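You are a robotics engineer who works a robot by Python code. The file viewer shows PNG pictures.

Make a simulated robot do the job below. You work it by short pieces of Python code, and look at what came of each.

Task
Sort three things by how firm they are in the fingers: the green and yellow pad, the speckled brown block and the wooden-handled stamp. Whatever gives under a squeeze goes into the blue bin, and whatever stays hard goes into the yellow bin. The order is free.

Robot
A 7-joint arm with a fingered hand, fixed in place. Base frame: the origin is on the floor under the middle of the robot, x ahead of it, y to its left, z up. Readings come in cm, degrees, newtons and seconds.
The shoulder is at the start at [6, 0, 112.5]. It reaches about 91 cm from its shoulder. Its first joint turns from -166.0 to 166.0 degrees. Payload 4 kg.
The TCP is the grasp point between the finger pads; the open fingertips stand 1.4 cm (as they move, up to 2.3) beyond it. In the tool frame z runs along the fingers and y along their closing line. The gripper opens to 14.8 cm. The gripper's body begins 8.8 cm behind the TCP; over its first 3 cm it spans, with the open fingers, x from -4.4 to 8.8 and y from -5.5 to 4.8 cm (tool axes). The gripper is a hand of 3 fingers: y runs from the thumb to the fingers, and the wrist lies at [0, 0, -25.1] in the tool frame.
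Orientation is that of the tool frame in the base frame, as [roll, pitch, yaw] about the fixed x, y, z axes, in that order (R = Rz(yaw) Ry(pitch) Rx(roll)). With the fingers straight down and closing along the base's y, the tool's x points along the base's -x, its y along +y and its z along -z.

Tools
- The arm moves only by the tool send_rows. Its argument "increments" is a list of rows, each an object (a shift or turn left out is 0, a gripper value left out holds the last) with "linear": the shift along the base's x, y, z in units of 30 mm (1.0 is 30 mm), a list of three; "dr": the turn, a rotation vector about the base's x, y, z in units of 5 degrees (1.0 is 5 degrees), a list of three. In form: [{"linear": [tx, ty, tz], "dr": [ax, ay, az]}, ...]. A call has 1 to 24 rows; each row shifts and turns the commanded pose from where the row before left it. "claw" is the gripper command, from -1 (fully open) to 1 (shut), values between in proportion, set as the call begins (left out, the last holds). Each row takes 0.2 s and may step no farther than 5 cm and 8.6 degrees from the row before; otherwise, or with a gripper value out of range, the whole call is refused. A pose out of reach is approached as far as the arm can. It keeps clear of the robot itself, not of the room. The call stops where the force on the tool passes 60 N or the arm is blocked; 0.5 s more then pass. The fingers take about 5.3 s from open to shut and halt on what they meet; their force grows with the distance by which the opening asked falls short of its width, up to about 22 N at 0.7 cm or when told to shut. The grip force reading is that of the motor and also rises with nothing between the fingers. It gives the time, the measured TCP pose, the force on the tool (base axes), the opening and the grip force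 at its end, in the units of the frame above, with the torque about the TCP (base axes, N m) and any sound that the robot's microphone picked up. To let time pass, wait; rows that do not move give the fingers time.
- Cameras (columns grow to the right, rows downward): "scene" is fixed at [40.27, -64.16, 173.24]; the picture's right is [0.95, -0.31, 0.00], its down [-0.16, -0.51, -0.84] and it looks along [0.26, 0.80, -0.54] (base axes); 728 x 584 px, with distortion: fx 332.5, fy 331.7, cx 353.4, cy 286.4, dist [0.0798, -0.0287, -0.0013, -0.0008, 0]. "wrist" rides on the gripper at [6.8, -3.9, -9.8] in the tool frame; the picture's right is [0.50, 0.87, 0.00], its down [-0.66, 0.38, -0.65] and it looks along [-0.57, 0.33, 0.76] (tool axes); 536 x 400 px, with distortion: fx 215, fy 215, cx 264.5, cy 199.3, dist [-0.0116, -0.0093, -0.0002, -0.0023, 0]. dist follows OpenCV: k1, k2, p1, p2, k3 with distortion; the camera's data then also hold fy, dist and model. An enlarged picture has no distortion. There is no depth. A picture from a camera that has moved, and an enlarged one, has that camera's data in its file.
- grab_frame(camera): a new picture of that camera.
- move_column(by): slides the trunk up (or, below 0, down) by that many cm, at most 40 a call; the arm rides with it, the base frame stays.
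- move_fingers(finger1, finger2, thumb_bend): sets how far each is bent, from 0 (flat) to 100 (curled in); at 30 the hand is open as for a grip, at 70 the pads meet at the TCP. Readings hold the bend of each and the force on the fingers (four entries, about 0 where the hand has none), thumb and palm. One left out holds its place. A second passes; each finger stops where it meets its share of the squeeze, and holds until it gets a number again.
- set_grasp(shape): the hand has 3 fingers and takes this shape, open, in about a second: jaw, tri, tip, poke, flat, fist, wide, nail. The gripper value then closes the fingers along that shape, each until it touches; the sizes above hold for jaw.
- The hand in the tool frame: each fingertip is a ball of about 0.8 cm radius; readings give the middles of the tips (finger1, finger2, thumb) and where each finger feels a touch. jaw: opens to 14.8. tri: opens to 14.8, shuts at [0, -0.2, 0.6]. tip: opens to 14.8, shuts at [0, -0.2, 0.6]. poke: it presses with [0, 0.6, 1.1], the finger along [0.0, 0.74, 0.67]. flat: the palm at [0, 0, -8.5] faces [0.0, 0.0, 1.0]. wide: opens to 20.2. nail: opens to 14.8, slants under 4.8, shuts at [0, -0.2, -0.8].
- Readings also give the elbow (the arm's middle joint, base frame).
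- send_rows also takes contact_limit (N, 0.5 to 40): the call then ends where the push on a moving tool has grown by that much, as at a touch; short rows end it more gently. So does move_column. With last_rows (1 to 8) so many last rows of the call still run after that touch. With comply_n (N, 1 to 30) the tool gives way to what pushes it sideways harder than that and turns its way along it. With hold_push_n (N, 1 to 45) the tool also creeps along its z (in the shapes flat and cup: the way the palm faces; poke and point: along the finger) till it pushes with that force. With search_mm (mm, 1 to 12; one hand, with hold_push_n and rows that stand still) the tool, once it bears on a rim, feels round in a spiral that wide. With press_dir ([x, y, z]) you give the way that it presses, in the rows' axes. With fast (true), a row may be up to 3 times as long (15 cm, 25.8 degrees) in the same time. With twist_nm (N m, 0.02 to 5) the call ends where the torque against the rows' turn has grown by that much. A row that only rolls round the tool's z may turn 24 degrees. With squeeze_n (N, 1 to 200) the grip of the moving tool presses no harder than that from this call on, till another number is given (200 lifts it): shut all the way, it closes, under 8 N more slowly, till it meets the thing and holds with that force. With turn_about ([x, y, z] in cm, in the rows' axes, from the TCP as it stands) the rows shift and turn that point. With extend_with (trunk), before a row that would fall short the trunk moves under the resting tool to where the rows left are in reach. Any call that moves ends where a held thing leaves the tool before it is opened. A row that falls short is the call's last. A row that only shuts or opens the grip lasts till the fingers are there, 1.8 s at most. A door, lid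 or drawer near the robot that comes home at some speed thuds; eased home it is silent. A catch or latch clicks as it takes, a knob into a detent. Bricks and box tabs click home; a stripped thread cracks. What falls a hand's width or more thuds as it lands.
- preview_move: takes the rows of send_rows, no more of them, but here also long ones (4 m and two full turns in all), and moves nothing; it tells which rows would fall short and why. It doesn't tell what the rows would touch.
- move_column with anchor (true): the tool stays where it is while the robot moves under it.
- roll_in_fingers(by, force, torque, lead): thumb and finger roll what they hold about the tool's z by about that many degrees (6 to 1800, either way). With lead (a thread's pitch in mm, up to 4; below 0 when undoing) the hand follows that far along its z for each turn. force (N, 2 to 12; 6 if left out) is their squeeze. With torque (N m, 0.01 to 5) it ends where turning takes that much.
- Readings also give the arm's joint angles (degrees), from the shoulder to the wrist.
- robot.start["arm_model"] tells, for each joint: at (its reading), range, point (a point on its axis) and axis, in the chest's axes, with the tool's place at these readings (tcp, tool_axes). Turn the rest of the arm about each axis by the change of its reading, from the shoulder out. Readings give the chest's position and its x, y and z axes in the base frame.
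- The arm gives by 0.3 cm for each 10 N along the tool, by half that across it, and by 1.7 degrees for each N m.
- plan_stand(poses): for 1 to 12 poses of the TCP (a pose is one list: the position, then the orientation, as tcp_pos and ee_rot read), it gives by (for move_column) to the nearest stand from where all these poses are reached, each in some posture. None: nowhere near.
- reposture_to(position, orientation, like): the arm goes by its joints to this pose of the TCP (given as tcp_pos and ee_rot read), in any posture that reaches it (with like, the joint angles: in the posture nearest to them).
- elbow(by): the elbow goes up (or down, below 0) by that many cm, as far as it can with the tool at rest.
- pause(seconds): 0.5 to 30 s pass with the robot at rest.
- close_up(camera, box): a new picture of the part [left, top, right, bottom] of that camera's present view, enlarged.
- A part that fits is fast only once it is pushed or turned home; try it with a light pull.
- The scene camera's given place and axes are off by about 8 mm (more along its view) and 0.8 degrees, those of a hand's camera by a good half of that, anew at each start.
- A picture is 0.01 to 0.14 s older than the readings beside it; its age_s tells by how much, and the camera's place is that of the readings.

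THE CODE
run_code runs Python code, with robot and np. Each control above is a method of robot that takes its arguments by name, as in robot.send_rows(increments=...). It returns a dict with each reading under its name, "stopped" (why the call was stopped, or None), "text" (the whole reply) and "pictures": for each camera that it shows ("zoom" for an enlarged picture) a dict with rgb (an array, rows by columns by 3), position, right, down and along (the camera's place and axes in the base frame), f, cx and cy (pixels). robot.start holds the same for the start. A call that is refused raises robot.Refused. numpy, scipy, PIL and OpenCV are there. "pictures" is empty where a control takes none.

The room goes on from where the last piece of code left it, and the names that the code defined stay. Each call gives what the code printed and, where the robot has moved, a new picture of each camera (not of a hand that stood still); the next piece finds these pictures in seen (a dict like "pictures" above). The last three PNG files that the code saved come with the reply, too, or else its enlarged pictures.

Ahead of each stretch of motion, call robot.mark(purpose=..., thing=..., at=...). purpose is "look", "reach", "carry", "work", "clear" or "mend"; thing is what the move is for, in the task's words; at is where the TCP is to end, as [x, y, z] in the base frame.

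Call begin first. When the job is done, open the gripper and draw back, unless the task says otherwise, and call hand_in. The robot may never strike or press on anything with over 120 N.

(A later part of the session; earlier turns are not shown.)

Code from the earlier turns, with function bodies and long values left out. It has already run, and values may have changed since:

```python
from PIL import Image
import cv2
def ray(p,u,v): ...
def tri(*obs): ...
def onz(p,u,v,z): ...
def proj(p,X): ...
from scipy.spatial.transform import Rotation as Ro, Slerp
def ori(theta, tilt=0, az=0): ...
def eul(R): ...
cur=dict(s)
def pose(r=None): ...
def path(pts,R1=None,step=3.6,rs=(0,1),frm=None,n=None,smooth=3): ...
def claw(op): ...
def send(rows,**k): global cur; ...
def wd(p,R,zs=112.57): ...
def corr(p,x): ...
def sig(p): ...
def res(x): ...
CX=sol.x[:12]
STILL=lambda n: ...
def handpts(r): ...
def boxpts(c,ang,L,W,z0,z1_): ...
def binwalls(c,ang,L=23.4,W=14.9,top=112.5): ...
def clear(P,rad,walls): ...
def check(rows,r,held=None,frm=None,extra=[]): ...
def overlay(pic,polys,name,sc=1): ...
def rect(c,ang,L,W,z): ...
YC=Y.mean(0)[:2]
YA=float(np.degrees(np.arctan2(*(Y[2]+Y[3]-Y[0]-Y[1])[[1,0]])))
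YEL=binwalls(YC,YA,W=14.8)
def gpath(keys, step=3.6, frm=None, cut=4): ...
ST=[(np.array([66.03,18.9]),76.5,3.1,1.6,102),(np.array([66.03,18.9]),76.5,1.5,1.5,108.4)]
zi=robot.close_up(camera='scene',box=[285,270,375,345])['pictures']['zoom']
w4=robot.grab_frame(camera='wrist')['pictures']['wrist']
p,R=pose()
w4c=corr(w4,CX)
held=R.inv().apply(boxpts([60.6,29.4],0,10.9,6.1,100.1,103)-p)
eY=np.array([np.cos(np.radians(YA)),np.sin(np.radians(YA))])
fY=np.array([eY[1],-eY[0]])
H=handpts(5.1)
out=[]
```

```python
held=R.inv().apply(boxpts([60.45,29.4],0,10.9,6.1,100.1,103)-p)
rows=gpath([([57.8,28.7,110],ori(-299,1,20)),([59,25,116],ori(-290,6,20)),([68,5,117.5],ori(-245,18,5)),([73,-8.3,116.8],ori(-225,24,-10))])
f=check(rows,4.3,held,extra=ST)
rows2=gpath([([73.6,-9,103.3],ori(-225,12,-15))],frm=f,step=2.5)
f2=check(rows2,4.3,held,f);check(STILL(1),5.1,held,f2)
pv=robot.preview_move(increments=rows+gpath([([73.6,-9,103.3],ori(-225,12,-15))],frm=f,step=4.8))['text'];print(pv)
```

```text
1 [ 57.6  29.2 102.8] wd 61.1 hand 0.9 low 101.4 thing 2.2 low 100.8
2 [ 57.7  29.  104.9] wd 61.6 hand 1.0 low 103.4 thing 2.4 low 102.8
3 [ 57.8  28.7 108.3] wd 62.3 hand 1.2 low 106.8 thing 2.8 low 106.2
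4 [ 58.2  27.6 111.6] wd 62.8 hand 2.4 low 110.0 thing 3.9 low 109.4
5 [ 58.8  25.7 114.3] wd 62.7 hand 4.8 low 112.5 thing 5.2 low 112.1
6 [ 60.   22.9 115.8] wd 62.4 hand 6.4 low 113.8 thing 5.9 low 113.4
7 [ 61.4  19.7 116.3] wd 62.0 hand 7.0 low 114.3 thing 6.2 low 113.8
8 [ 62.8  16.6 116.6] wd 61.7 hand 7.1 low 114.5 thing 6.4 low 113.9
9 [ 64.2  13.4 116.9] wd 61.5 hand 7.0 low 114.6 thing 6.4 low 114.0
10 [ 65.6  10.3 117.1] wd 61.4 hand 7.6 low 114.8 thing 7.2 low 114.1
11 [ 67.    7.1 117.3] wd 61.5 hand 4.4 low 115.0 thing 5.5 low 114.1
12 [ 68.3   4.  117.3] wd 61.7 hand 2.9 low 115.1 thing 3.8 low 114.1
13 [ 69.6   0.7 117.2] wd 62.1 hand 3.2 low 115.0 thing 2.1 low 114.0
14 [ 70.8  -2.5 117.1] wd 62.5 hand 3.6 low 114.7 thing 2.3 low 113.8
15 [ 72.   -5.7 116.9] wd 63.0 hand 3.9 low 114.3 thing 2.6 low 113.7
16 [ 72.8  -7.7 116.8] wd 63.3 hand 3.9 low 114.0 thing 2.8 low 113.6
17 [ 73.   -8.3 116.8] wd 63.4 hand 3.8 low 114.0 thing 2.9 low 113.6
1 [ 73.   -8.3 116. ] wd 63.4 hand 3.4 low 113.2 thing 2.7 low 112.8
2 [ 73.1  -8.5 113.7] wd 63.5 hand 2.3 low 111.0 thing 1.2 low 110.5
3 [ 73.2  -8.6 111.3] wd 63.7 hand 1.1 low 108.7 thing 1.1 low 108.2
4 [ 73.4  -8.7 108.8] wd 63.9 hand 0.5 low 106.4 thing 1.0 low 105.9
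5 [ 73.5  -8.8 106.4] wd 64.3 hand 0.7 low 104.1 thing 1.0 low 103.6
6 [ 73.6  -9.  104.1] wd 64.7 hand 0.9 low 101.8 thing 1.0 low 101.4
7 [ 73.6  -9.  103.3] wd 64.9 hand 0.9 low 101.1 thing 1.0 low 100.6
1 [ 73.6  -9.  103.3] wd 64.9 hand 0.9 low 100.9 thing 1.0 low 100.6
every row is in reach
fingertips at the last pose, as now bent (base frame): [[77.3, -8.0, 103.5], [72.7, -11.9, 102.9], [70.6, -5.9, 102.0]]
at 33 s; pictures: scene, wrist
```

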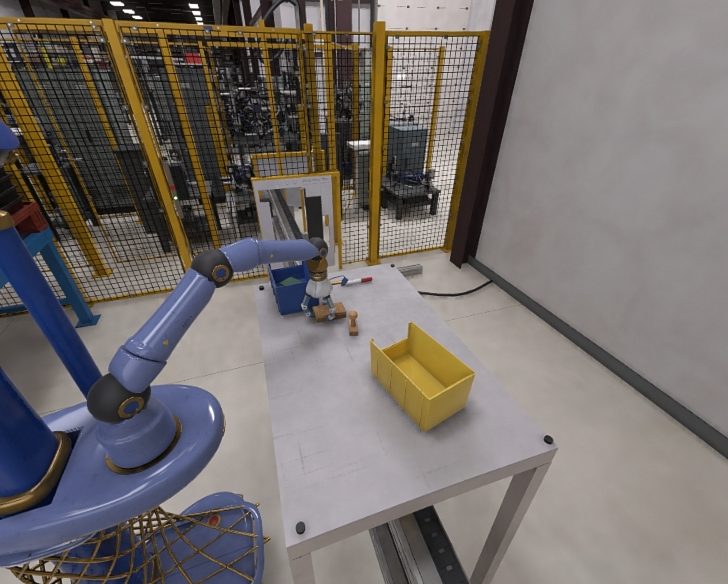

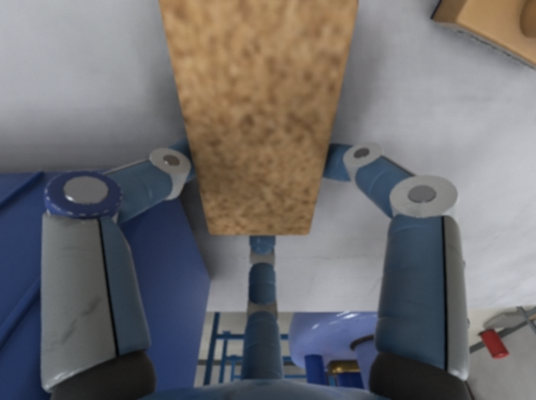

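```python
robot.mark(purpose='carry',thing='speckled brown block',at=[73.6,-9,103.3])
send(gpath([([57.8,28.7,110],ori(-299,1,20)),([59,25,116],ori(-290,6,20)),([68,5,118],ori(-245,17,5)),([73.3,-8.3,117],ori(-225,22.5,-10))],step=3))
w5=robot.grab_frame(camera='wrist')['pictures']['wrist']
zj=robot.close_up(camera='scene',box=[340,270,500,435])['pictures']['zoom']
p,R=pose();hb=p+R.apply(held)
polys=[rect(YC,YA,23.4,14.8,112.5),hb[[1,9,69,61]]]
overlay(w5,polys,'a.png',2);overlay(zj,polys,'b.png')
```

```text
t: 37.0
tcp_pos: [73.18, -8.22, 117.01]
ee_rot: [161.3, -12.7, 47.3]
force: [0.7, 0.4, -1.6]
moment: [-0.07, 0.02, -0.02]
opening: 6.4
gripper_force: 14.8
shape: jaw
bend: [55.0, 58.0, 50.0]
finger forces: [13.6, 2.6, 0.0, 0.0, 14.3, 0.1]
fingertips: [[3.27, 1.75, 0.45], [-2.68, 1.5, 0.45], [0.05, -4.3, 0.45]]
touch: [[3.07, 1.27, 0.49], [-2.2, 1.21, 0.53], [0.15, -4.18, 0.44]]
joint angles: [5.4, 44.4, -3.0, 41.1, 1.1, 72.1, 37.6]
elbow: [32.07, -2.74, 133.8]
joints allow a turn about the tool's z of: [140.0, -220.0]
trunk travel left (down, up): [-56.0, 3.0]
chest position: [0.02, -0.04, 112.57]
chest axes: [[1.0, 0.0, -0.0001], [0.0, 1.0, 0.0], [0.0001, 0.0, 1.0]]
at 37 s; pictures: scene, wrist, a.png, b.png
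```

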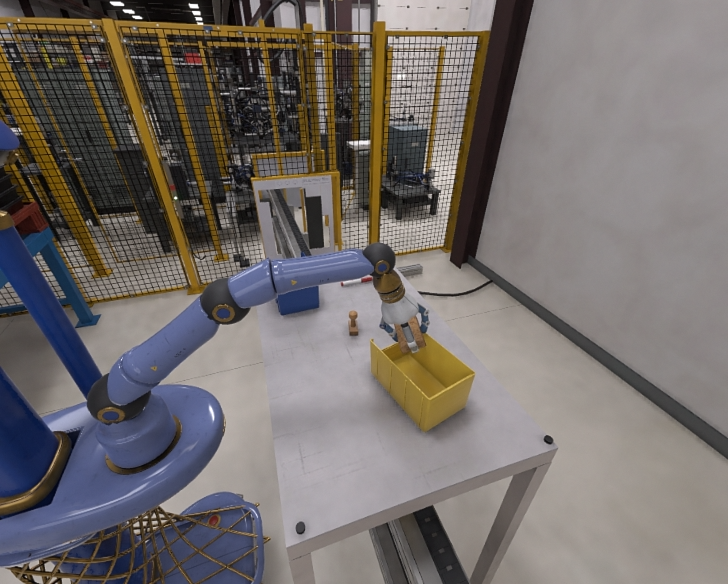

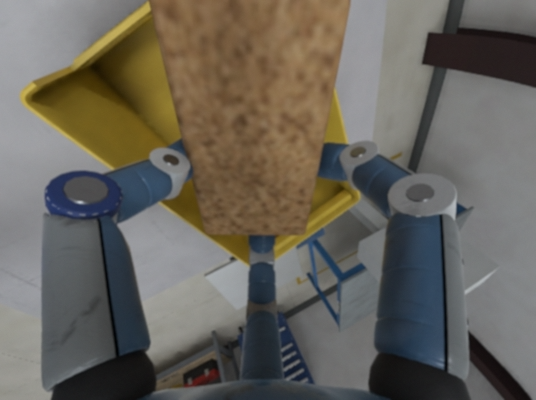

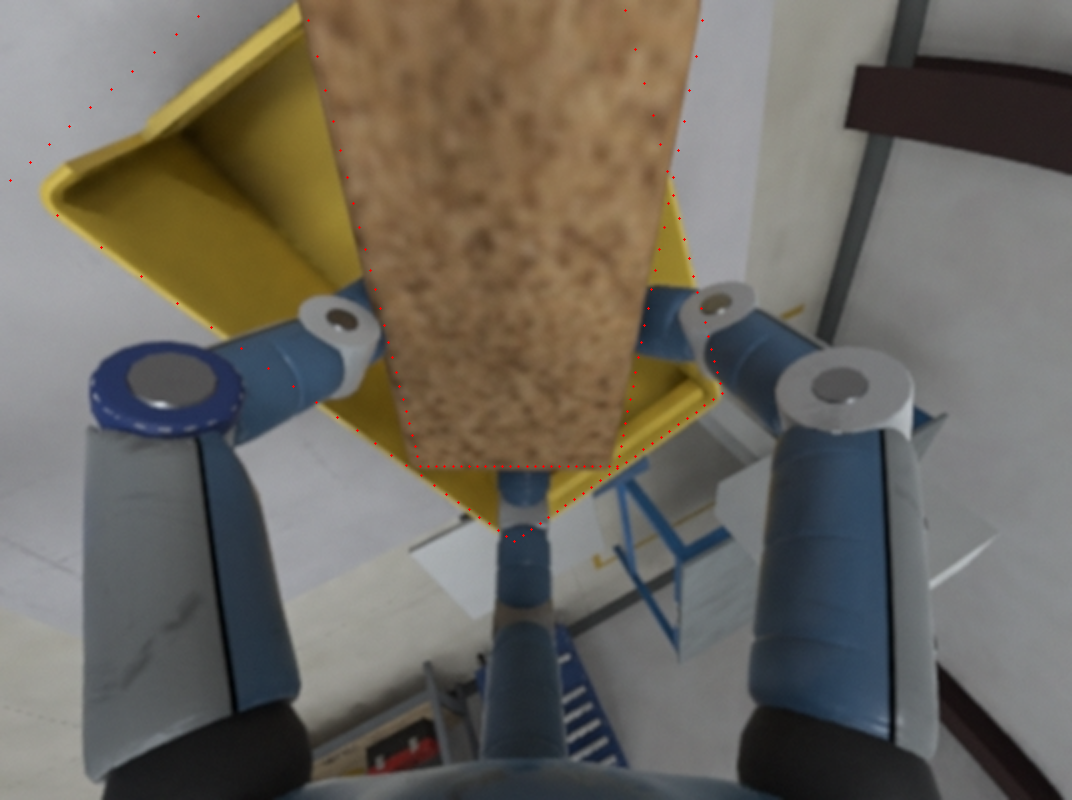

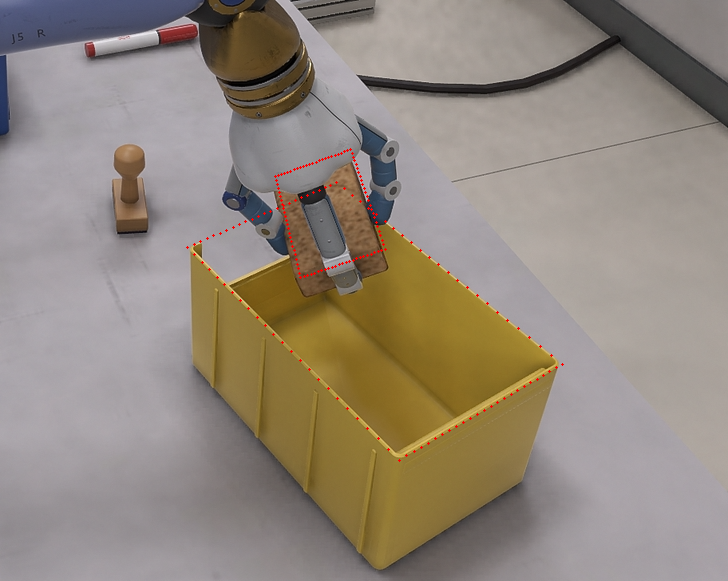

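```python
rows=gpath([([73.6,-8.9,109],ori(-225,16,-13)),([73.65,-9.1,103.1],ori(-225,12,-15))],step=2.5)
check(rows,4.3,held)
send(rows,contact_limit=4)
robot.close_up(camera='scene',box=[340,270,500,435])
```

```text
1 [ 73.2  -8.3 116.2] wd 64.3 hand 3.7 low 113.5 thing 2.9 low 113.1
2 [ 73.3  -8.5 113.8] wd 64.4 hand 2.6 low 111.2 thing 1.1 low 110.7
3 [ 73.5  -8.7 111.3] wd 64.4 hand 1.4 low 108.8 thing 0.9 low 108.3
4 [ 73.6  -8.9 108.8] wd 64.6 hand 0.7 low 106.4 thing 0.9 low 106.0
5 [ 73.6  -9.  106.3] wd 64.7 hand 0.9 low 104.0 thing 0.9 low 103.6
6 [ 73.6  -9.1 103.9] wd 64.8 hand 1.0 low 101.7 thing 0.9 low 101.2
7 [ 73.6  -9.1 103.1] wd 64.9 hand 0.8 low 100.9 thing 0.9 low 100.4
t: 42.9
tcp_pos: [73.48, -9.03, 103.05]
ee_rot: [169.5, -5.6, 45.7]
force: [0.0, -0.1, 0.6]
moment: [0.06, 0.05, 0.01]
opening: 6.37
gripper_force: 15.2
shape: jaw
bend: [55.0, 58.0, 50.0]
finger forces: [14.4, 2.8, 0.0, 0.1, 15.4, 0.2]
fingertips: [[3.25, 1.75, 0.52], [-2.81, 1.59, 0.48], [0.05, -4.3, 0.45]]
touch: [[3.04, 1.29, 0.52], [-2.32, 1.17, 0.49], [0.08, -4.29, 0.51]]
joint angles: [5.8, 57.7, -3.4, 38.5, 1.0, 72.1, 37.5]
elbow: [36.13, -3.36, 127.41]
joints allow a turn about the tool's z of: [140.0, -220.0]
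trunk travel left (down, up): [-56.0, 3.0]
chest position: [0.03, -0.05, 112.57]
chest axes: [[1.0, 0.0, -0.0002], [0.0, 1.0, 0.0], [0.0002, 0.0, 1.0]]
at 43 s; pictures: scene, wrist, 135_zoom.png
```

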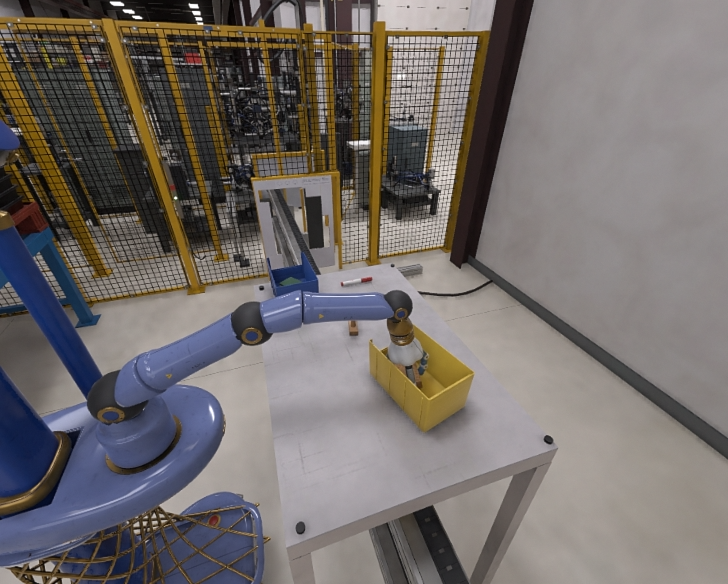

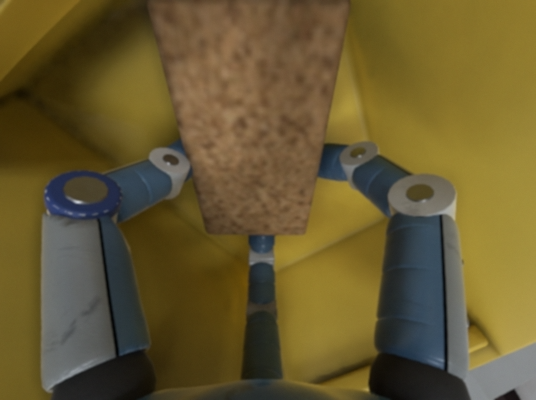

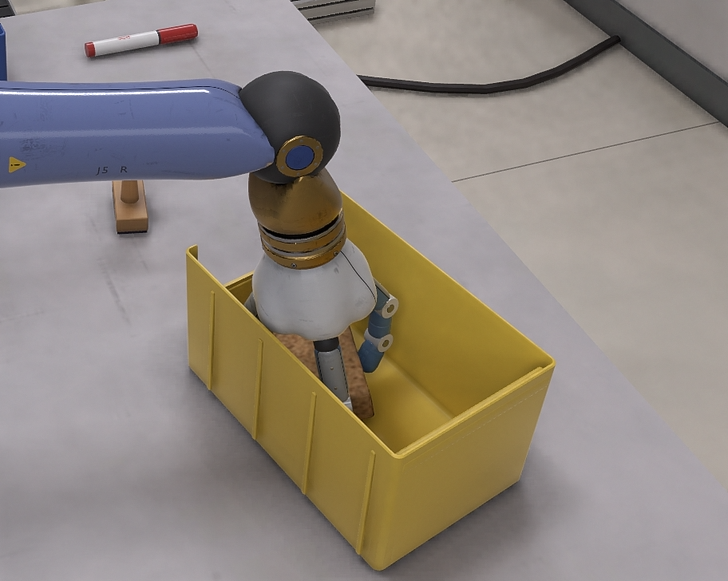

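```python
zk=robot.close_up(camera='scene',box=[360,310,480,435])['pictures']['zoom'];w6=robot.grab_frame(camera='wrist')['pictures']['wrist']
p,R=pose()
for nm,uv in (('thumb c',(86,190)),('thumb out',(45,193)),('thumb in',(121,193))):
    o,d=ray(corr(w6,CX),*uv);o=R.inv().apply(o-p);d=R.inv().apply(d);print(nm,(o+d*(1.1-o[0])/d[0]).round(2))
im=zk['rgb'].copy();pc=corr(zk,CX);H=handpts(4)
for h in H:
    X=p+R.apply(h[:3]);q=proj(pc,X);cv2.circle(im,tuple(int(round(x)) for x in q),int(h[3]*zk['f']/((X-pc['position'])@pc['along'])),(255,0,0),1)
Image.fromarray(im).save('a.png');overlay(zk,[rect(YC,YA,23.4,14.8,112.5)],'b.png')
overlay(w6,[rect(YC,YA,22.8,14.2,100.4),rect(YC,YA,23.4,14.8,112.5)],'c.png',2)
```

```text
thumb c [ 1.1  -6.24 -5.08]
thumb out [ 1.1  -6.87 -5.6 ]
thumb in [ 1.1  -5.49 -4.75]
at 43 s; pictures: a.png, b.png, c.png
```

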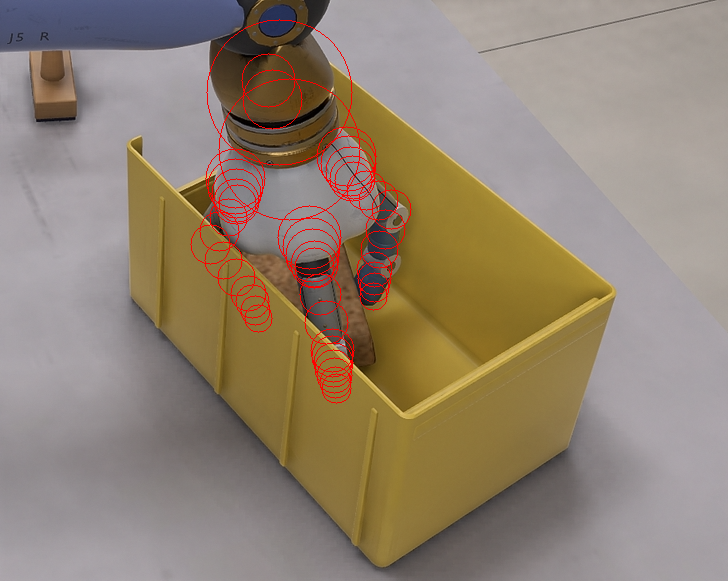

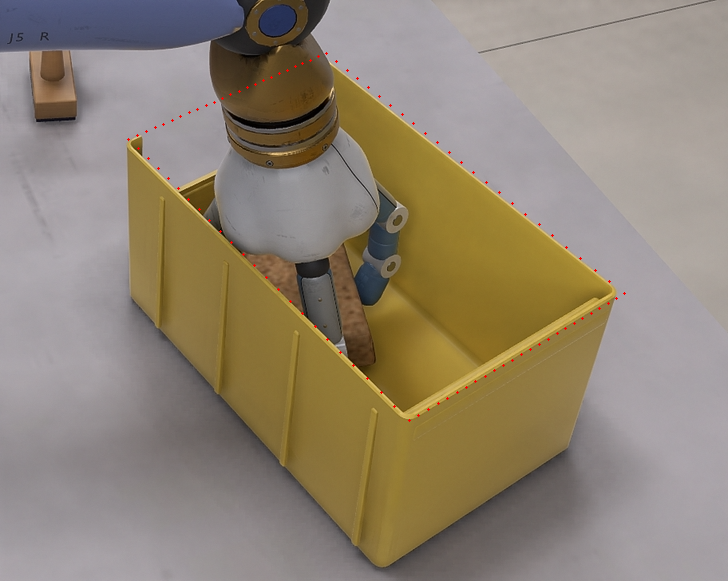

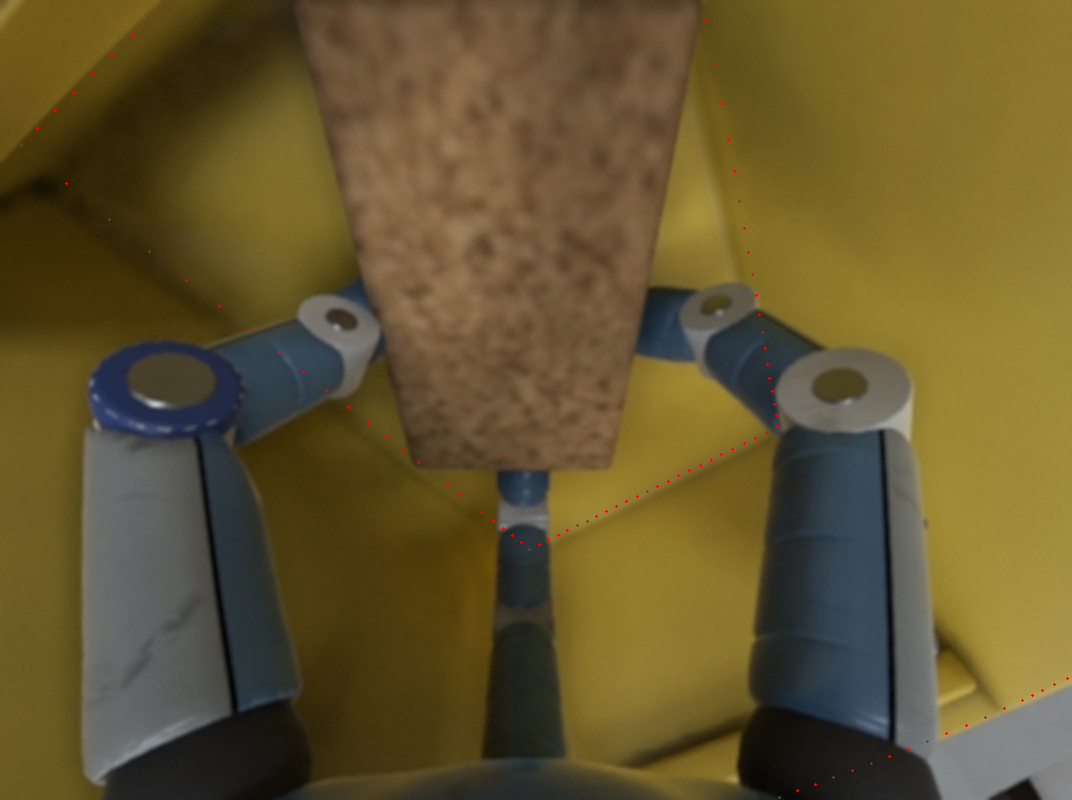

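```python
YC=YC-0.17*fY;YA=YA+.6;eY=np.array([np.cos(np.radians(YA)),np.sin(np.radians(YA))]);fY=np.array([eY[1],-eY[0]]);YEL=binwalls(YC,YA,W=14.7)
robot.mark(purpose='clear',thing='speckled brown block',at=[73,-7,116.5])
send([{'linear':[.05,.012,0]},{'linear':[0,0,0]},{'linear':[0,0,0]}],claw=claw(8.5),squeeze_n=200)
def sides(rows,r,frm=None):
    p,R=frm or pose();H=handpts(r)
    for i,w in enumerate(rows):
        p=p+3*np.array(w['linear']);R=Ro.from_rotvec(5*np.array(w.get('dr',[0,0,0])),degrees=True)*R;P=p+R.apply(H[:,:3])
        print(p.round(1),wd(p,R),[clear(P,H[:,3],[w_]) for w_ in YEL])
    return p,R
rowsA=gpath([([73.6,-7.6,108.5],ori(-225,15,-15)),([73,-5.5,116.5],ori(-225,20,-12))],step=2.2);sides(STILL(1)+rowsA,5.05)
```

```text
t: 44.0
tcp_pos: [73.77, -9.03, 103.14]
ee_rot: [169.5, -5.7, 45.6]
force: [0.4, -0.3, 0.7]
mean force: [0.09, -0.13, 0.03]
moment: [0.01, 0.01, -0.03]
opening: 8.62
gripper_force: 0.0
shape: jaw
bend: [47.0, 49.0, 45.0]
finger forces: [0.0, 0.0, 0.1, 0.0, 0.0, 0.0]
fingertips: [[4.29, 2.38, 0.55], [-3.97, 2.36, 0.63], [0.03, -5.48, 0.63]]
joint angles: [5.7, 58.4, -3.3, 37.2, 1.0, 72.5, 37.6]
elbow: [36.39, -3.3, 127.32]
joints allow a turn about the tool's z of: [140.0, -220.0]
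trunk travel left (down, up): [-56.0, 3.0]
chest position: [0.02, -0.05, 112.57]
chest axes: [[1.0, 0.0, -0.0001], [0.0, 1.0, 0.0], [0.0001, 0.0, 1.0]]
[ 73.8  -9.  103.1] 65.0 [1.2, 0.8, 5.8, 2.9]
[ 73.8  -8.9 103.6] 65.0 [1.2, 0.8, 5.9, 2.8]
[ 73.7  -8.5 105.1] 64.9 [1.2, 0.9, 6.3, 2.7]
[ 73.6  -8.  107. ] 64.8 [1.2, 1.0, 6.9, 2.9]
[ 73.5  -7.5 108.9] 64.8 [1.2, 1.2, 7.5, 3.2]
[ 73.4  -7.  110.8] 64.7 [1.7, 1.3, 8.3, 3.4]
[ 73.3  -6.5 112.7] 64.7 [2.4, 1.6, 9.1, 4.0]
[ 73.1  -6.  114.6] 64.8 [3.2, 2.9, 9.8, 5.2]
[ 73.   -5.6 116. ] 64.8 [3.8, 4.2, 10.5, 6.3]
[ 73.   -5.5 116.5] 64.8 [4.0, 4.6, 10.7, 6.7]
at 44 s; pictures: scene, wrist
```

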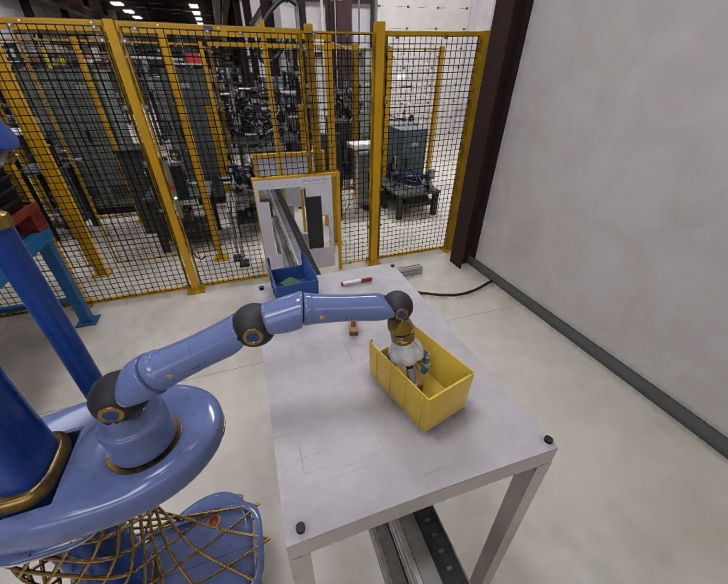

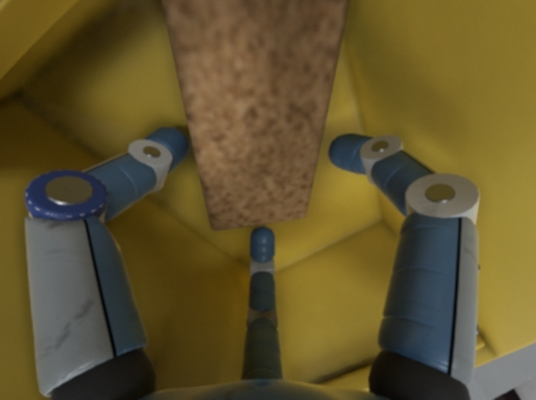

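```python
Rg=ori(-185,20,28);zg_=Rg.as_matrix()[:,2];K=np.array([66.03,18.95,106.7]);hov=K-7*zg_
rowsA=gpath([([73.85,-8.2,108],ori(-225,15,-17)),([73.2,-5.5,116.5],ori(-225,20.5,-12))],step=2.4);f=sides(rowsA,5.05)
keysB=[([69.5,5,117.5],ori(-207,20,8)),([64.2,16,116.5],Rg),(hov,Rg)]
rowsB=gpath(keysB,frm=f);check(rowsB,4.5,frm=f,extra=ST)
pv=robot.preview_move(increments=rowsA+rowsB)['text'];print(pv)
if pv.startswith('every'):
    send(rowsA)
    if cur['stopped'] is None:
        robot.mark(purpose='reach',thing='wooden-handled stamp',at=[float(x) for x in (K-.6*zg_).round(1)])
        send(gpath(keysB),claw=claw(6))
        w7=robot.grab_frame(camera='wrist')['pictures']['wrist']
        zl=robot.close_up(camera='scene',box=[315,275,395,345])['pictures']['zoom']
        zm=robot.close_up(camera='scene',box=[360,310,480,435])['pictures']['zoom']
        circ=[[K[0]+1.5*np.cos(a),K[1]+1.5*np.sin(a),K[2]] for a in np.linspace(0,2*np.pi,12,endpoint=False)]
        polys=[circ,rect(K[:2],76.5,6.2,3.1,101.95)]
        overlay(w7,polys,'a.png',2);overlay(zl,polys,'b.png');overlay(zm,[rect(YC,YA,23.4,14.7,112.5)],'c.png')
```

```text
[ 73.8  -8.9 103.8] 65.0 [1.2, 0.8, 5.9, 2.8]
[ 73.8  -8.6 105.6] 65.0 [1.2, 0.8, 6.3, 3.0]
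[ 73.8  -8.1 107.8] 64.9 [1.2, 1.0, 6.8, 3.3]
[ 73.7  -7.6 109.9] 64.8 [1.4, 1.2, 7.6, 3.6]
[ 73.5  -6.9 112. ] 64.8 [2.2, 1.2, 8.6, 3.9]
[ 73.4  -6.3 114.1] 64.8 [3.1, 2.4, 9.5, 5.0]
[ 73.2  -5.7 115.9] 64.8 [3.9, 4.0, 10.4, 6.2]
[ 73.2  -5.5 116.5] 64.8 [4.2, 4.6, 10.7, 6.7]
1 [ 72.9  -4.8 116.6] wd 64.6 hand 4.4 low 113.8
2 [ 72.2  -2.6 116.8] wd 63.9 hand 4.2 low 114.1
3 [ 71.    0.6 117.1] wd 63.0 hand 4.5 low 114.4
4 [ 69.8   3.8 117.2] wd 62.1 hand 5.7 low 114.5
5 [ 68.5   6.9 117.2] wd 61.2 hand 5.8 low 114.5
6 [ 67.1  10.  117. ] wd 60.3 hand 7.1 low 114.4
7 [ 65.6  13.  116.7] wd 59.5 hand 7.0 low 114.0
8 [ 64.4  16.  115.7] wd 58.6 hand 6.0 low 113.0
9 [ 64.   17.4 113.9] wd 57.8 hand 4.9 low 111.2
10 [ 63.9  17.8 113.3] wd 57.6 hand 4.5 low 110.6
every row is in reach
fingertips at the last pose, as now bent (base frame): [[66.6, 21.8, 114.2], [66.0, 13.7, 112.5], [58.9, 18.5, 111.1]]
t: 45.9
tcp_pos: [73.24, -5.45, 116.4]
ee_rot: [162.7, -10.8, 46.5]
force: [0.3, -0.2, -0.1]
moment: [-0.03, -0.01, 0.01]
opening: 8.49
gripper_force: 0.1
shape: jaw
bend: [47.0, 47.0, 47.0]
finger forces: [0.0, 0.0, 0.0, 0.0, 0.1, 0.1]
fingertips: [[4.46, 2.68, 0.65], [-4.25, 2.47, 0.45], [-0.02, -5.14, 0.62]]
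joint angles: [2.1, 47.0, -4.2, 37.0, 0.3, 76.0, 40.7]
elbow: [33.11, -1.5, 132.62]
joints allow a turn about the tool's z of: [140.0, -220.0]
trunk travel left (down, up): [-56.0, 3.0]
chest position: [0.05, -0.05, 112.57]
chest axes: [[1.0, 0.0, -0.0004], [0.0, 1.0, 0.0], [0.0004, 0.0, 1.0]]
t: 48.4
tcp_pos: [63.99, 17.7, 113.31]
ee_rot: [163.0, -11.0, 86.3]
force: [-0.2, 1.0, -0.6]
moment: [0.01, 0.02, -0.07]
opening: 5.9
gripper_force: 0.0
shape: jaw
bend: [54.0, 54.0, 54.0]
finger forces: [0.1, 0.0, 0.0, 0.0, 0.0, 0.0]
fingertips: [[3.36, 1.92, 0.57], [-3.35, 1.92, 0.65], [0.01, -3.73, 0.59]]
joint angles: [-8.3, 29.7, 10.6, 72.7, -1.4, 58.3, 22.5]
elbow: [25.35, 3.5, 140.06]
joints allow a turn about the tool's z of: [170.0, -220.0]
trunk travel left (down, up): [-56.0, 3.0]
chest position: [0.02, -0.04, 112.57]
chest axes: [[1.0, 0.0, -0.0001], [0.0, 1.0, -0.0001], [0.0001, 0.0001, 1.0]]
at 48 s; pictures: scene, wrist, a.png, b.png, c.png
```

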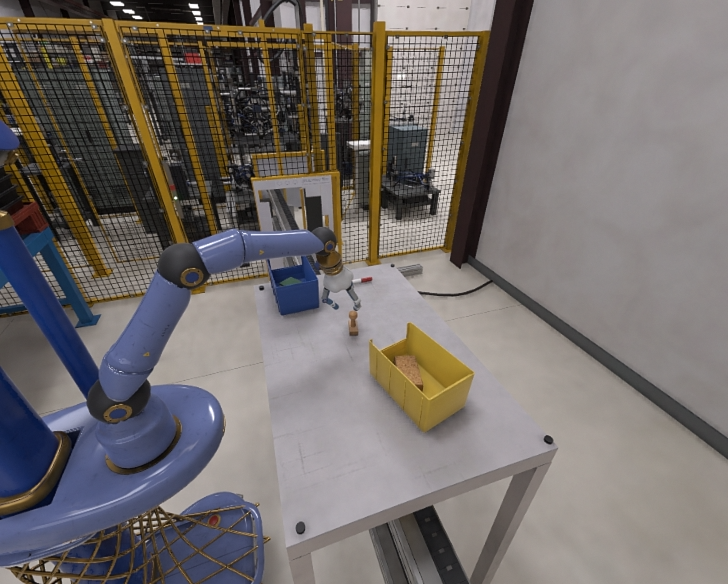

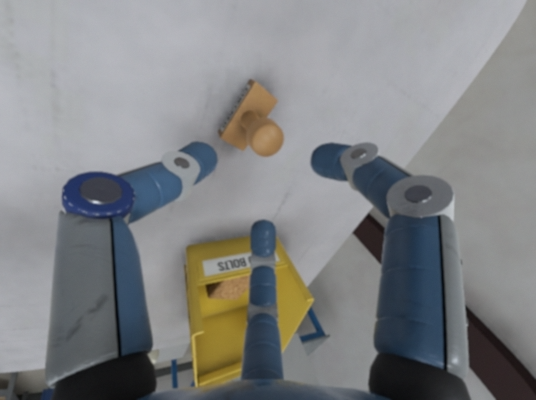

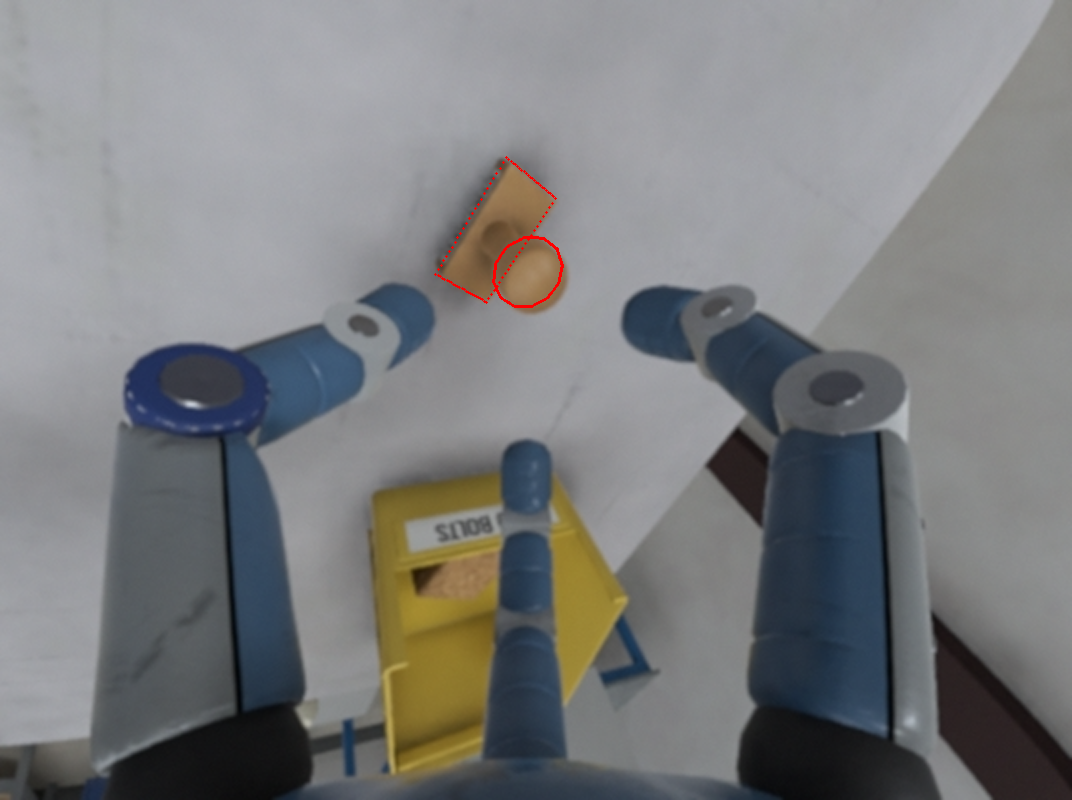

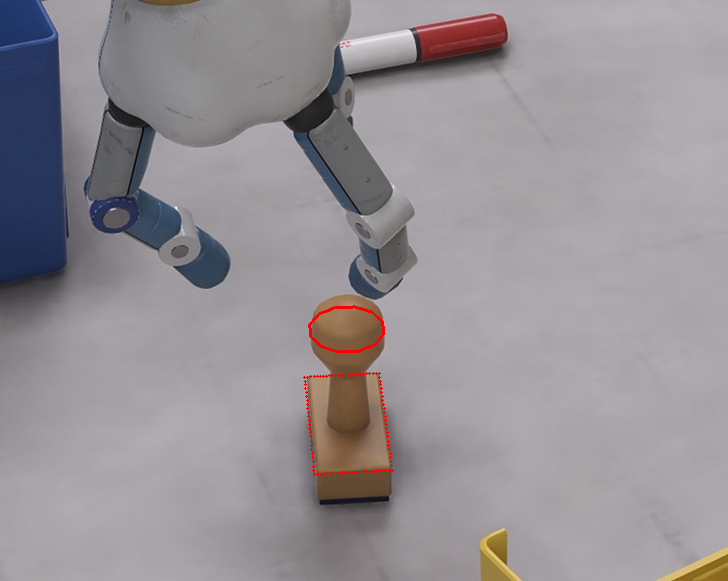

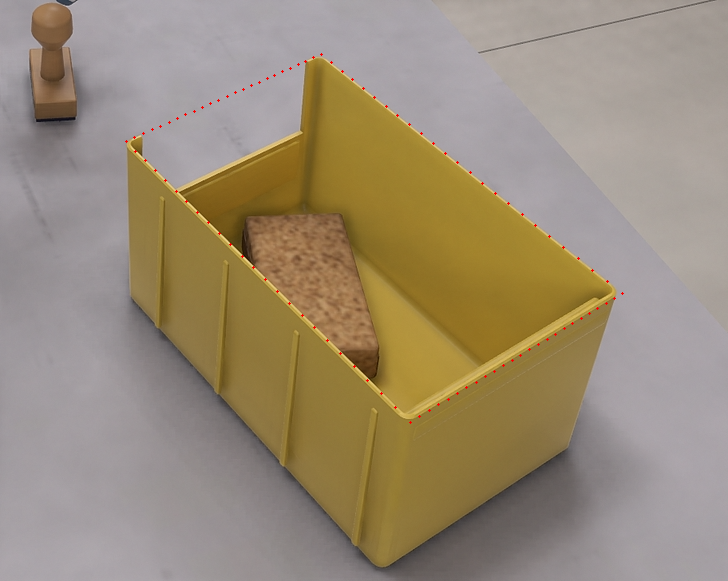

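```python
K=np.array([66.1,18.95,106.35]);G=K-.6*zg_
send(gpath([(G,Rg)],step=2))
if cur['stopped'] is None:
    robot.mark(purpose='work',thing='wooden-handled stamp',at=[float(x) for x in G.round(1)])
    send(STILL(4),claw=1,squeeze_n=3)
robot.close_up(camera='scene',box=[315,275,395,345])
```

```text
t: 49.9
tcp_pos: [65.73, 18.86, 106.9]
ee_rot: [162.7, -10.9, 86.9]
force: [0.1, 0.0, 0.4]
moment: [-0.02, 0.04, 0.01]
opening: 5.9
gripper_force: 0.0
shape: jaw
bend: [54.0, 54.0, 54.0]
finger forces: [0.0, 0.0, 0.1, 0.0, 0.0, 0.1]
fingertips: [[3.36, 1.92, 0.57], [-3.35, 1.92, 0.65], [0.01, -3.73, 0.59]]
joint angles: [-9.6, 35.6, 10.0, 74.4, -2.4, 50.4, 22.7]
elbow: [28.09, 4.33, 137.7]
joints allow a turn about the tool's z of: [170.0, -220.0]
trunk travel left (down, up): [-56.0, 3.0]
chest position: [0.02, -0.04, 112.57]
chest axes: [[1.0, 0.0, -0.0001], [0.0, 1.0, -0.0001], [0.0001, 0.0001, 1.0]]
t: 52.0
tcp_pos: [65.73, 18.86, 106.92]
ee_rot: [162.7, -10.9, 86.9]
force: [0.1, 0.5, -0.2]
mean force: [0.09, -0.03, 0.0]
moment: [-0.02, 0.03, 0.0]
opening: 2.37
gripper_force: 2.9
shape: jaw
bend: [62.0, 62.0, 65.0]
finger forces: [2.9, 2.9, 0.1, 0.1, 2.7, 0.0]
fingertips: [[1.89, 1.08, 0.62], [-1.87, 1.04, 0.6], [0.01, -1.74, 0.62]]
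touch: [[1.4, 0.85, 0.48], [-1.39, 0.86, 0.75], [0.08, -1.16, 0.72]]
joint angles: [-9.6, 35.6, 10.0, 74.4, -2.4, 50.5, 22.7]
elbow: [28.09, 4.33, 137.7]
joints allow a turn about the tool's z of: [170.0, -220.0]
trunk travel left (down, up): [-56.0, 3.0]
chest position: [0.02, -0.04, 112.57]
chest axes: [[1.0, 0.0, -0.0001], [0.0, 1.0, -0.0001], [0.0001, 0.0001, 1.0]]
at 52 s; pictures: scene, wrist, 150_zoom.png
```

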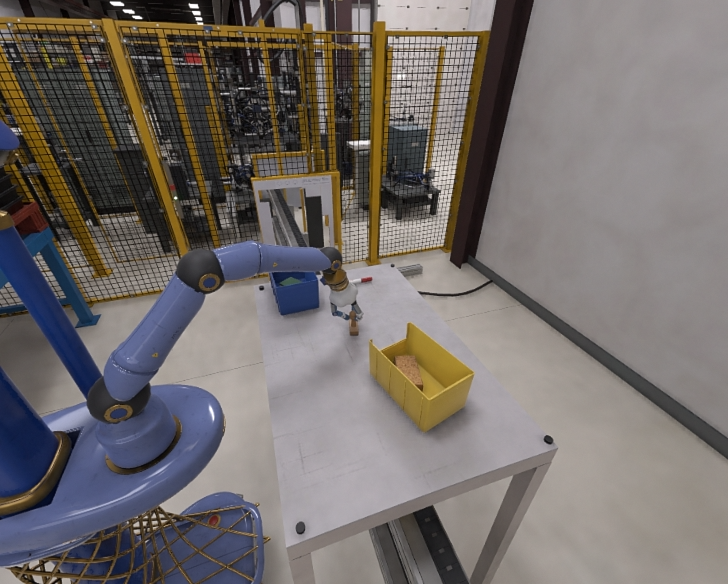

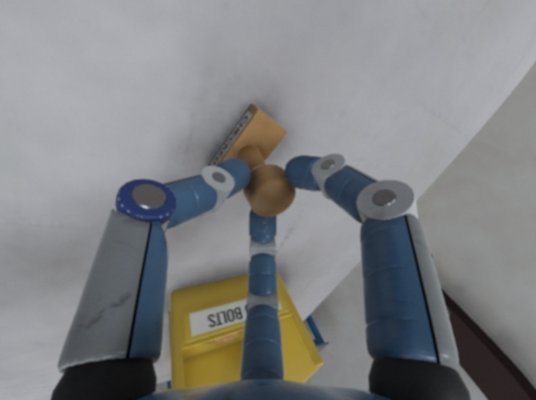

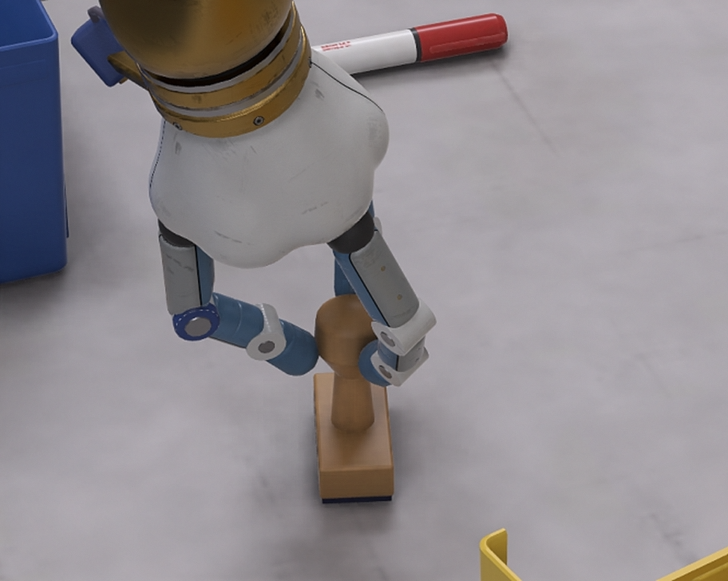

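```python
send(STILL(6),claw=1,squeeze_n=15)
zn=robot.close_up(camera='scene',box=[315,275,395,345])['pictures']['zoom']
```

```text
t: 53.3
tcp_pos: [65.73, 18.87, 106.92]
ee_rot: [162.7, -10.9, 86.9]
force: [0.0, -1.1, 0.4]
mean force: [-0.05, -0.06, -0.13]
moment: [0.0, 0.03, 0.01]
opening: 2.38
gripper_force: 10.8
shape: jaw
bend: [63.0, 63.0, 65.0]
finger forces: [8.6, 8.9, 0.0, 0.0, 8.6, 0.1]
fingertips: [[1.76, 1.1, 0.58], [-1.87, 1.04, 0.6], [0.0, -1.65, 0.63]]
touch: [[1.28, 0.92, 0.47], [-1.4, 0.94, 0.58], [0.06, -1.12, 0.71]]
joint angles: [-9.6, 35.6, 10.0, 74.4, -2.4, 50.5, 22.7]
elbow: [28.09, 4.33, 137.7]
joints allow a turn about the tool's z of: [170.0, -220.0]
trunk travel left (down, up): [-56.0, 3.0]
chest position: [0.02, -0.04, 112.57]
chest axes: [[1.0, 0.0, -0.0001], [0.0, 1.0, -0.0001], [0.0001, 0.0001, 1.0]]
at 53 s; pictures: scene, wrist, 153_zoom.png
```

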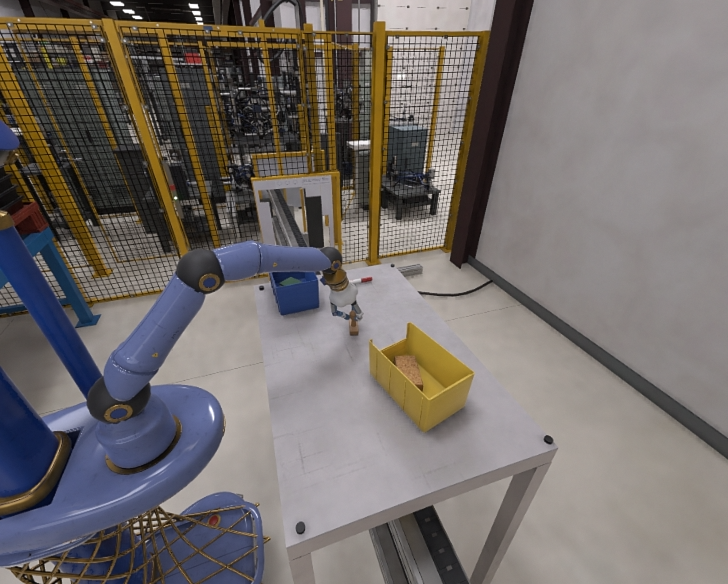

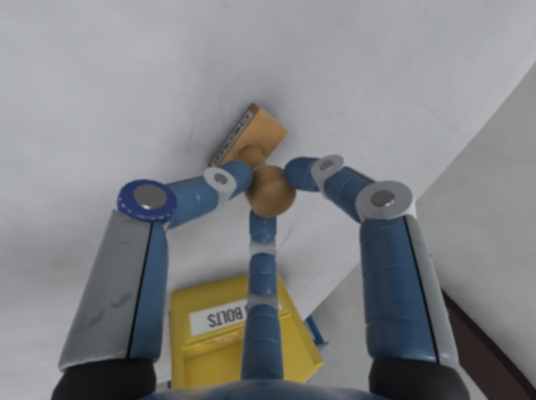

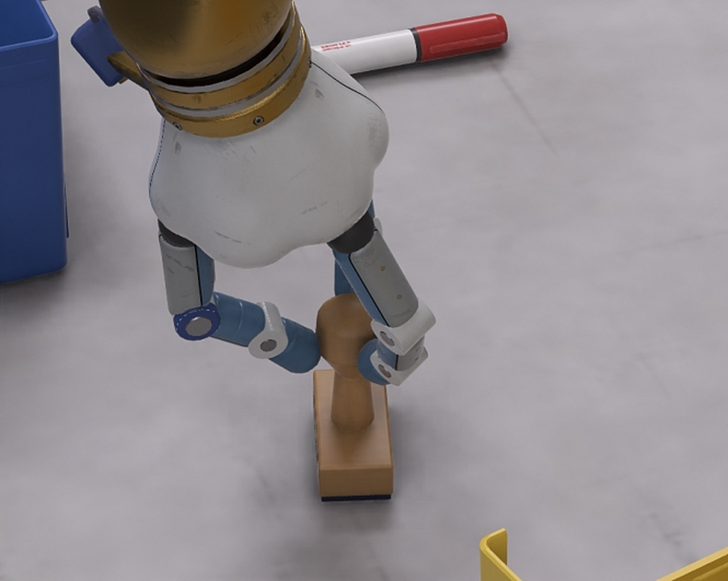

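```python
B=np.array([onz(corr(zm,CX),*a,103.25) for a in [(244,215),(341,214),(378,348)]])[:,:2];B=np.vstack([B,B[0]+B[2]-B[1]]);print(B,'s',(B-YC)@eY,'lat',(B-YC)@fY)
BL=[(B.mean(0),float(np.degrees(np.arctan2(*(B[1]-B[2])[::-1]))),5.5,3.1,103.3)]
p,R=pose();held=R.inv().apply(boxpts([66.25,19],76.5,6.2,3.1,100.15,102)-p)
H=handpts(3.2);out=[]
for th in (-235,-230,-225,-220):
  for tl in (22,24,26):
    for az in (-20,-15,-10,-5):
      Rr=ori(th,tl,az);hp=Rr.apply(H[:,:3]);tp=Rr.apply(held);z=100.4-tp[:,2].min()
      lean=np.degrees(np.arccos((Rr*R.inv()).as_matrix()[2,2]))
      for ss in (-5,-5.5,-6,-6.5,-7):
        for la in np.arange(-.5,2.1,.25):
          P=np.r_[YC+ss*eY+la*fY,z]
          if wd(P,Rr)<=64.9:
            a,b,c=clear(P+hp,H[:,3],YEL),clear(P+tp,0,YEL),clear(P+tp,0,BL);out.append((min(a-.5,b,c),a,b,c,th,tl,az,ss,float(la),P.round(1),wd(P,Rr),round(float(lean),1)))
out.sort(key=lambda o:-o[0]+.1*o[-1])
for o in out[:10]: print(o)
```

```text
[[ 72.8    0.52]
 [ 78.61  -1.3 ]
 [ 75.76 -11.65]
 [ 69.95  -9.83]] s [10.4589943   7.21772379 -2.06348356  1.17778694] lat [ 1.02296154  6.17685962  0.78202969 -4.3718684 ]
(0.8999999999999999, 1.4, 1.9, 2.0, -235, 24, -20, -5, 1.0, array([ 76.7, -14.4, 107.3]), 64.6, 3.7)
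(0.6000000000000001, 1.1, 2.8, 1.7, -230, 22, -20, -5, 0.25, array([ 76. , -14.6, 107.2]), 64.7, 2.0)
(0.8, 1.3, 1.7, 1.9, -235, 24, -15, -5, 1.0, array([ 76.7, -14.4, 107.4]), 64.5, 4.5)
(0.8, 1.3, 1.5, 1.9, -235, 24, -15, -5, 1.25, array([ 77. , -14.4, 107.4]), 64.7, 4.5)
(0.7, 1.2, 1.6, 2.1, -235, 24, -20, -5, 1.25, array([ 77. , -14.4, 107.3]), 64.8, 3.7)
(0.8999999999999999, 1.4, 1.4, 2.2, -235, 26, -20, -5, 1.25, array([ 77. , -14.4, 107.4]), 64.0, 5.7)
(0.5, 1.0, 2.7, 1.6, -230, 22, -15, -5, 0.25, array([ 76. , -14.6, 107.3]), 64.7, 1.8)
(0.5, 1.0, 2.5, 1.7, -230, 22, -15, -5, 0.5, array([ 76.2, -14.6, 107.3]), 64.9, 1.8)
(0.7, 1.2, 2.4, 1.9, -230, 24, -20, -5, 0.5, array([ 76.2, -14.6, 107.3]), 64.1, 3.8)
(0.7, 1.2, 2.1, 2.0, -230, 24, -20, -5, 0.75, array([ 76.5, -14.5, 107.3]), 64.3, 3.8)
at 53 s; pictures: none, as the robot has not moved
```

```python
Rp=ori(-233,23.5,-19);Pp=[76.7,-14.5,107.2]
keys=[([66.3,17.5,118],ori(-188,20,25)),([72.2,0,118.5],ori(-220,22,-6)),([76.2,-12.6,116.5],ori(-233,26.5,-17)),([76.6,-14.1,112.5],ori(-233,26,-18))]
rows=gpath(keys,step=3);f=check(rows,2.2,held,extra=BL)
rows2=gpath([(Pp,Rp)],frm=f,step=2.5);check(rows2,2.2,held,f,extra=BL)
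pv=robot.preview_move(increments=(rows+rows2)[:24])['text'];print(pv)
```

```text
1 [ 65.8  18.8 107.5] wd 57.2 hand 9.6 low 105.4 thing 14.3 low 100.7
2 [ 65.8  18.6 109.2] wd 57.8 hand 10.6 low 107.1 thing 14.5 low 102.4
3 [ 66.   18.2 112. ] wd 58.9 hand 12.5 low 110.0 thing 14.1 low 105.2
4 [ 66.3  17.5 114.8] wd 60.0 hand 13.0 low 112.7 thing 13.3 low 108.0
5 [ 66.9  15.8 117. ] wd 61.1 hand 12.9 low 114.9 thing 11.9 low 110.2
6 [ 67.7  13.2 117.8] wd 61.5 hand 11.8 low 115.8 thing 9.6 low 111.0
7 [ 68.7  10.5 118.2] wd 61.9 hand 10.2 low 116.1 thing 7.3 low 111.4
8 [ 69.6   7.8 118.3] wd 62.2 hand 8.6 low 116.2 thing 5.3 low 111.5
9 [ 70.5   5.1 118.3] wd 62.7 hand 7.7 low 116.2 thing 4.3 low 111.5
10 [ 71.4   2.4 118.3] wd 63.1 hand 6.8 low 116.2 thing 2.9 low 111.5
11 [ 72.3  -0.3 118.2] wd 63.6 hand 6.5 low 116.1 thing 2.5 low 111.3
12 [ 73.2  -3.1 117.9] wd 64.1 hand 6.2 low 115.8 thing 2.3 low 111.0
13 [ 74.   -5.8 117.6] wd 64.5 hand 5.9 low 115.4 thing 2.1 low 110.6
14 [ 74.9  -8.5 117.1] wd 64.9 hand 5.4 low 114.9 thing 1.9 low 110.1
15 [ 75.7 -11.1 116.3] wd 65.3 hand 4.8 low 114.1 thing 1.7 low 109.3
16 [ 76.4 -13.2 114.6] wd 65.4 hand 3.6 low 112.4 thing 1.6 low 107.6
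17 [ 76.5 -13.9 113. ] wd 65.2 hand 3.0 low 110.9 thing 1.6 low 106.0
18 [ 76.6 -14.1 112.5] wd 65.1 hand 2.9 low 110.3 thing 1.7 low 105.5
1 [ 76.6 -14.2 110.9] wd 64.9 hand 2.9 low 108.7 thing 1.7 low 103.9
2 [ 76.7 -14.4 108.8] wd 64.8 hand 1.9 low 106.7 thing 1.8 low 101.8
3 [ 76.7 -14.5 107.2] wd 64.7 hand 1.8 low 105.1 thing 1.9 low 100.3
every row is in reach
fingertips at the last pose, as now bent (base frame): [[79.0, -14.3, 107.4], [76.2, -16.6, 106.6], [76.2, -13.3, 106.1]]
at 53 s; pictures: scene, wrist
```

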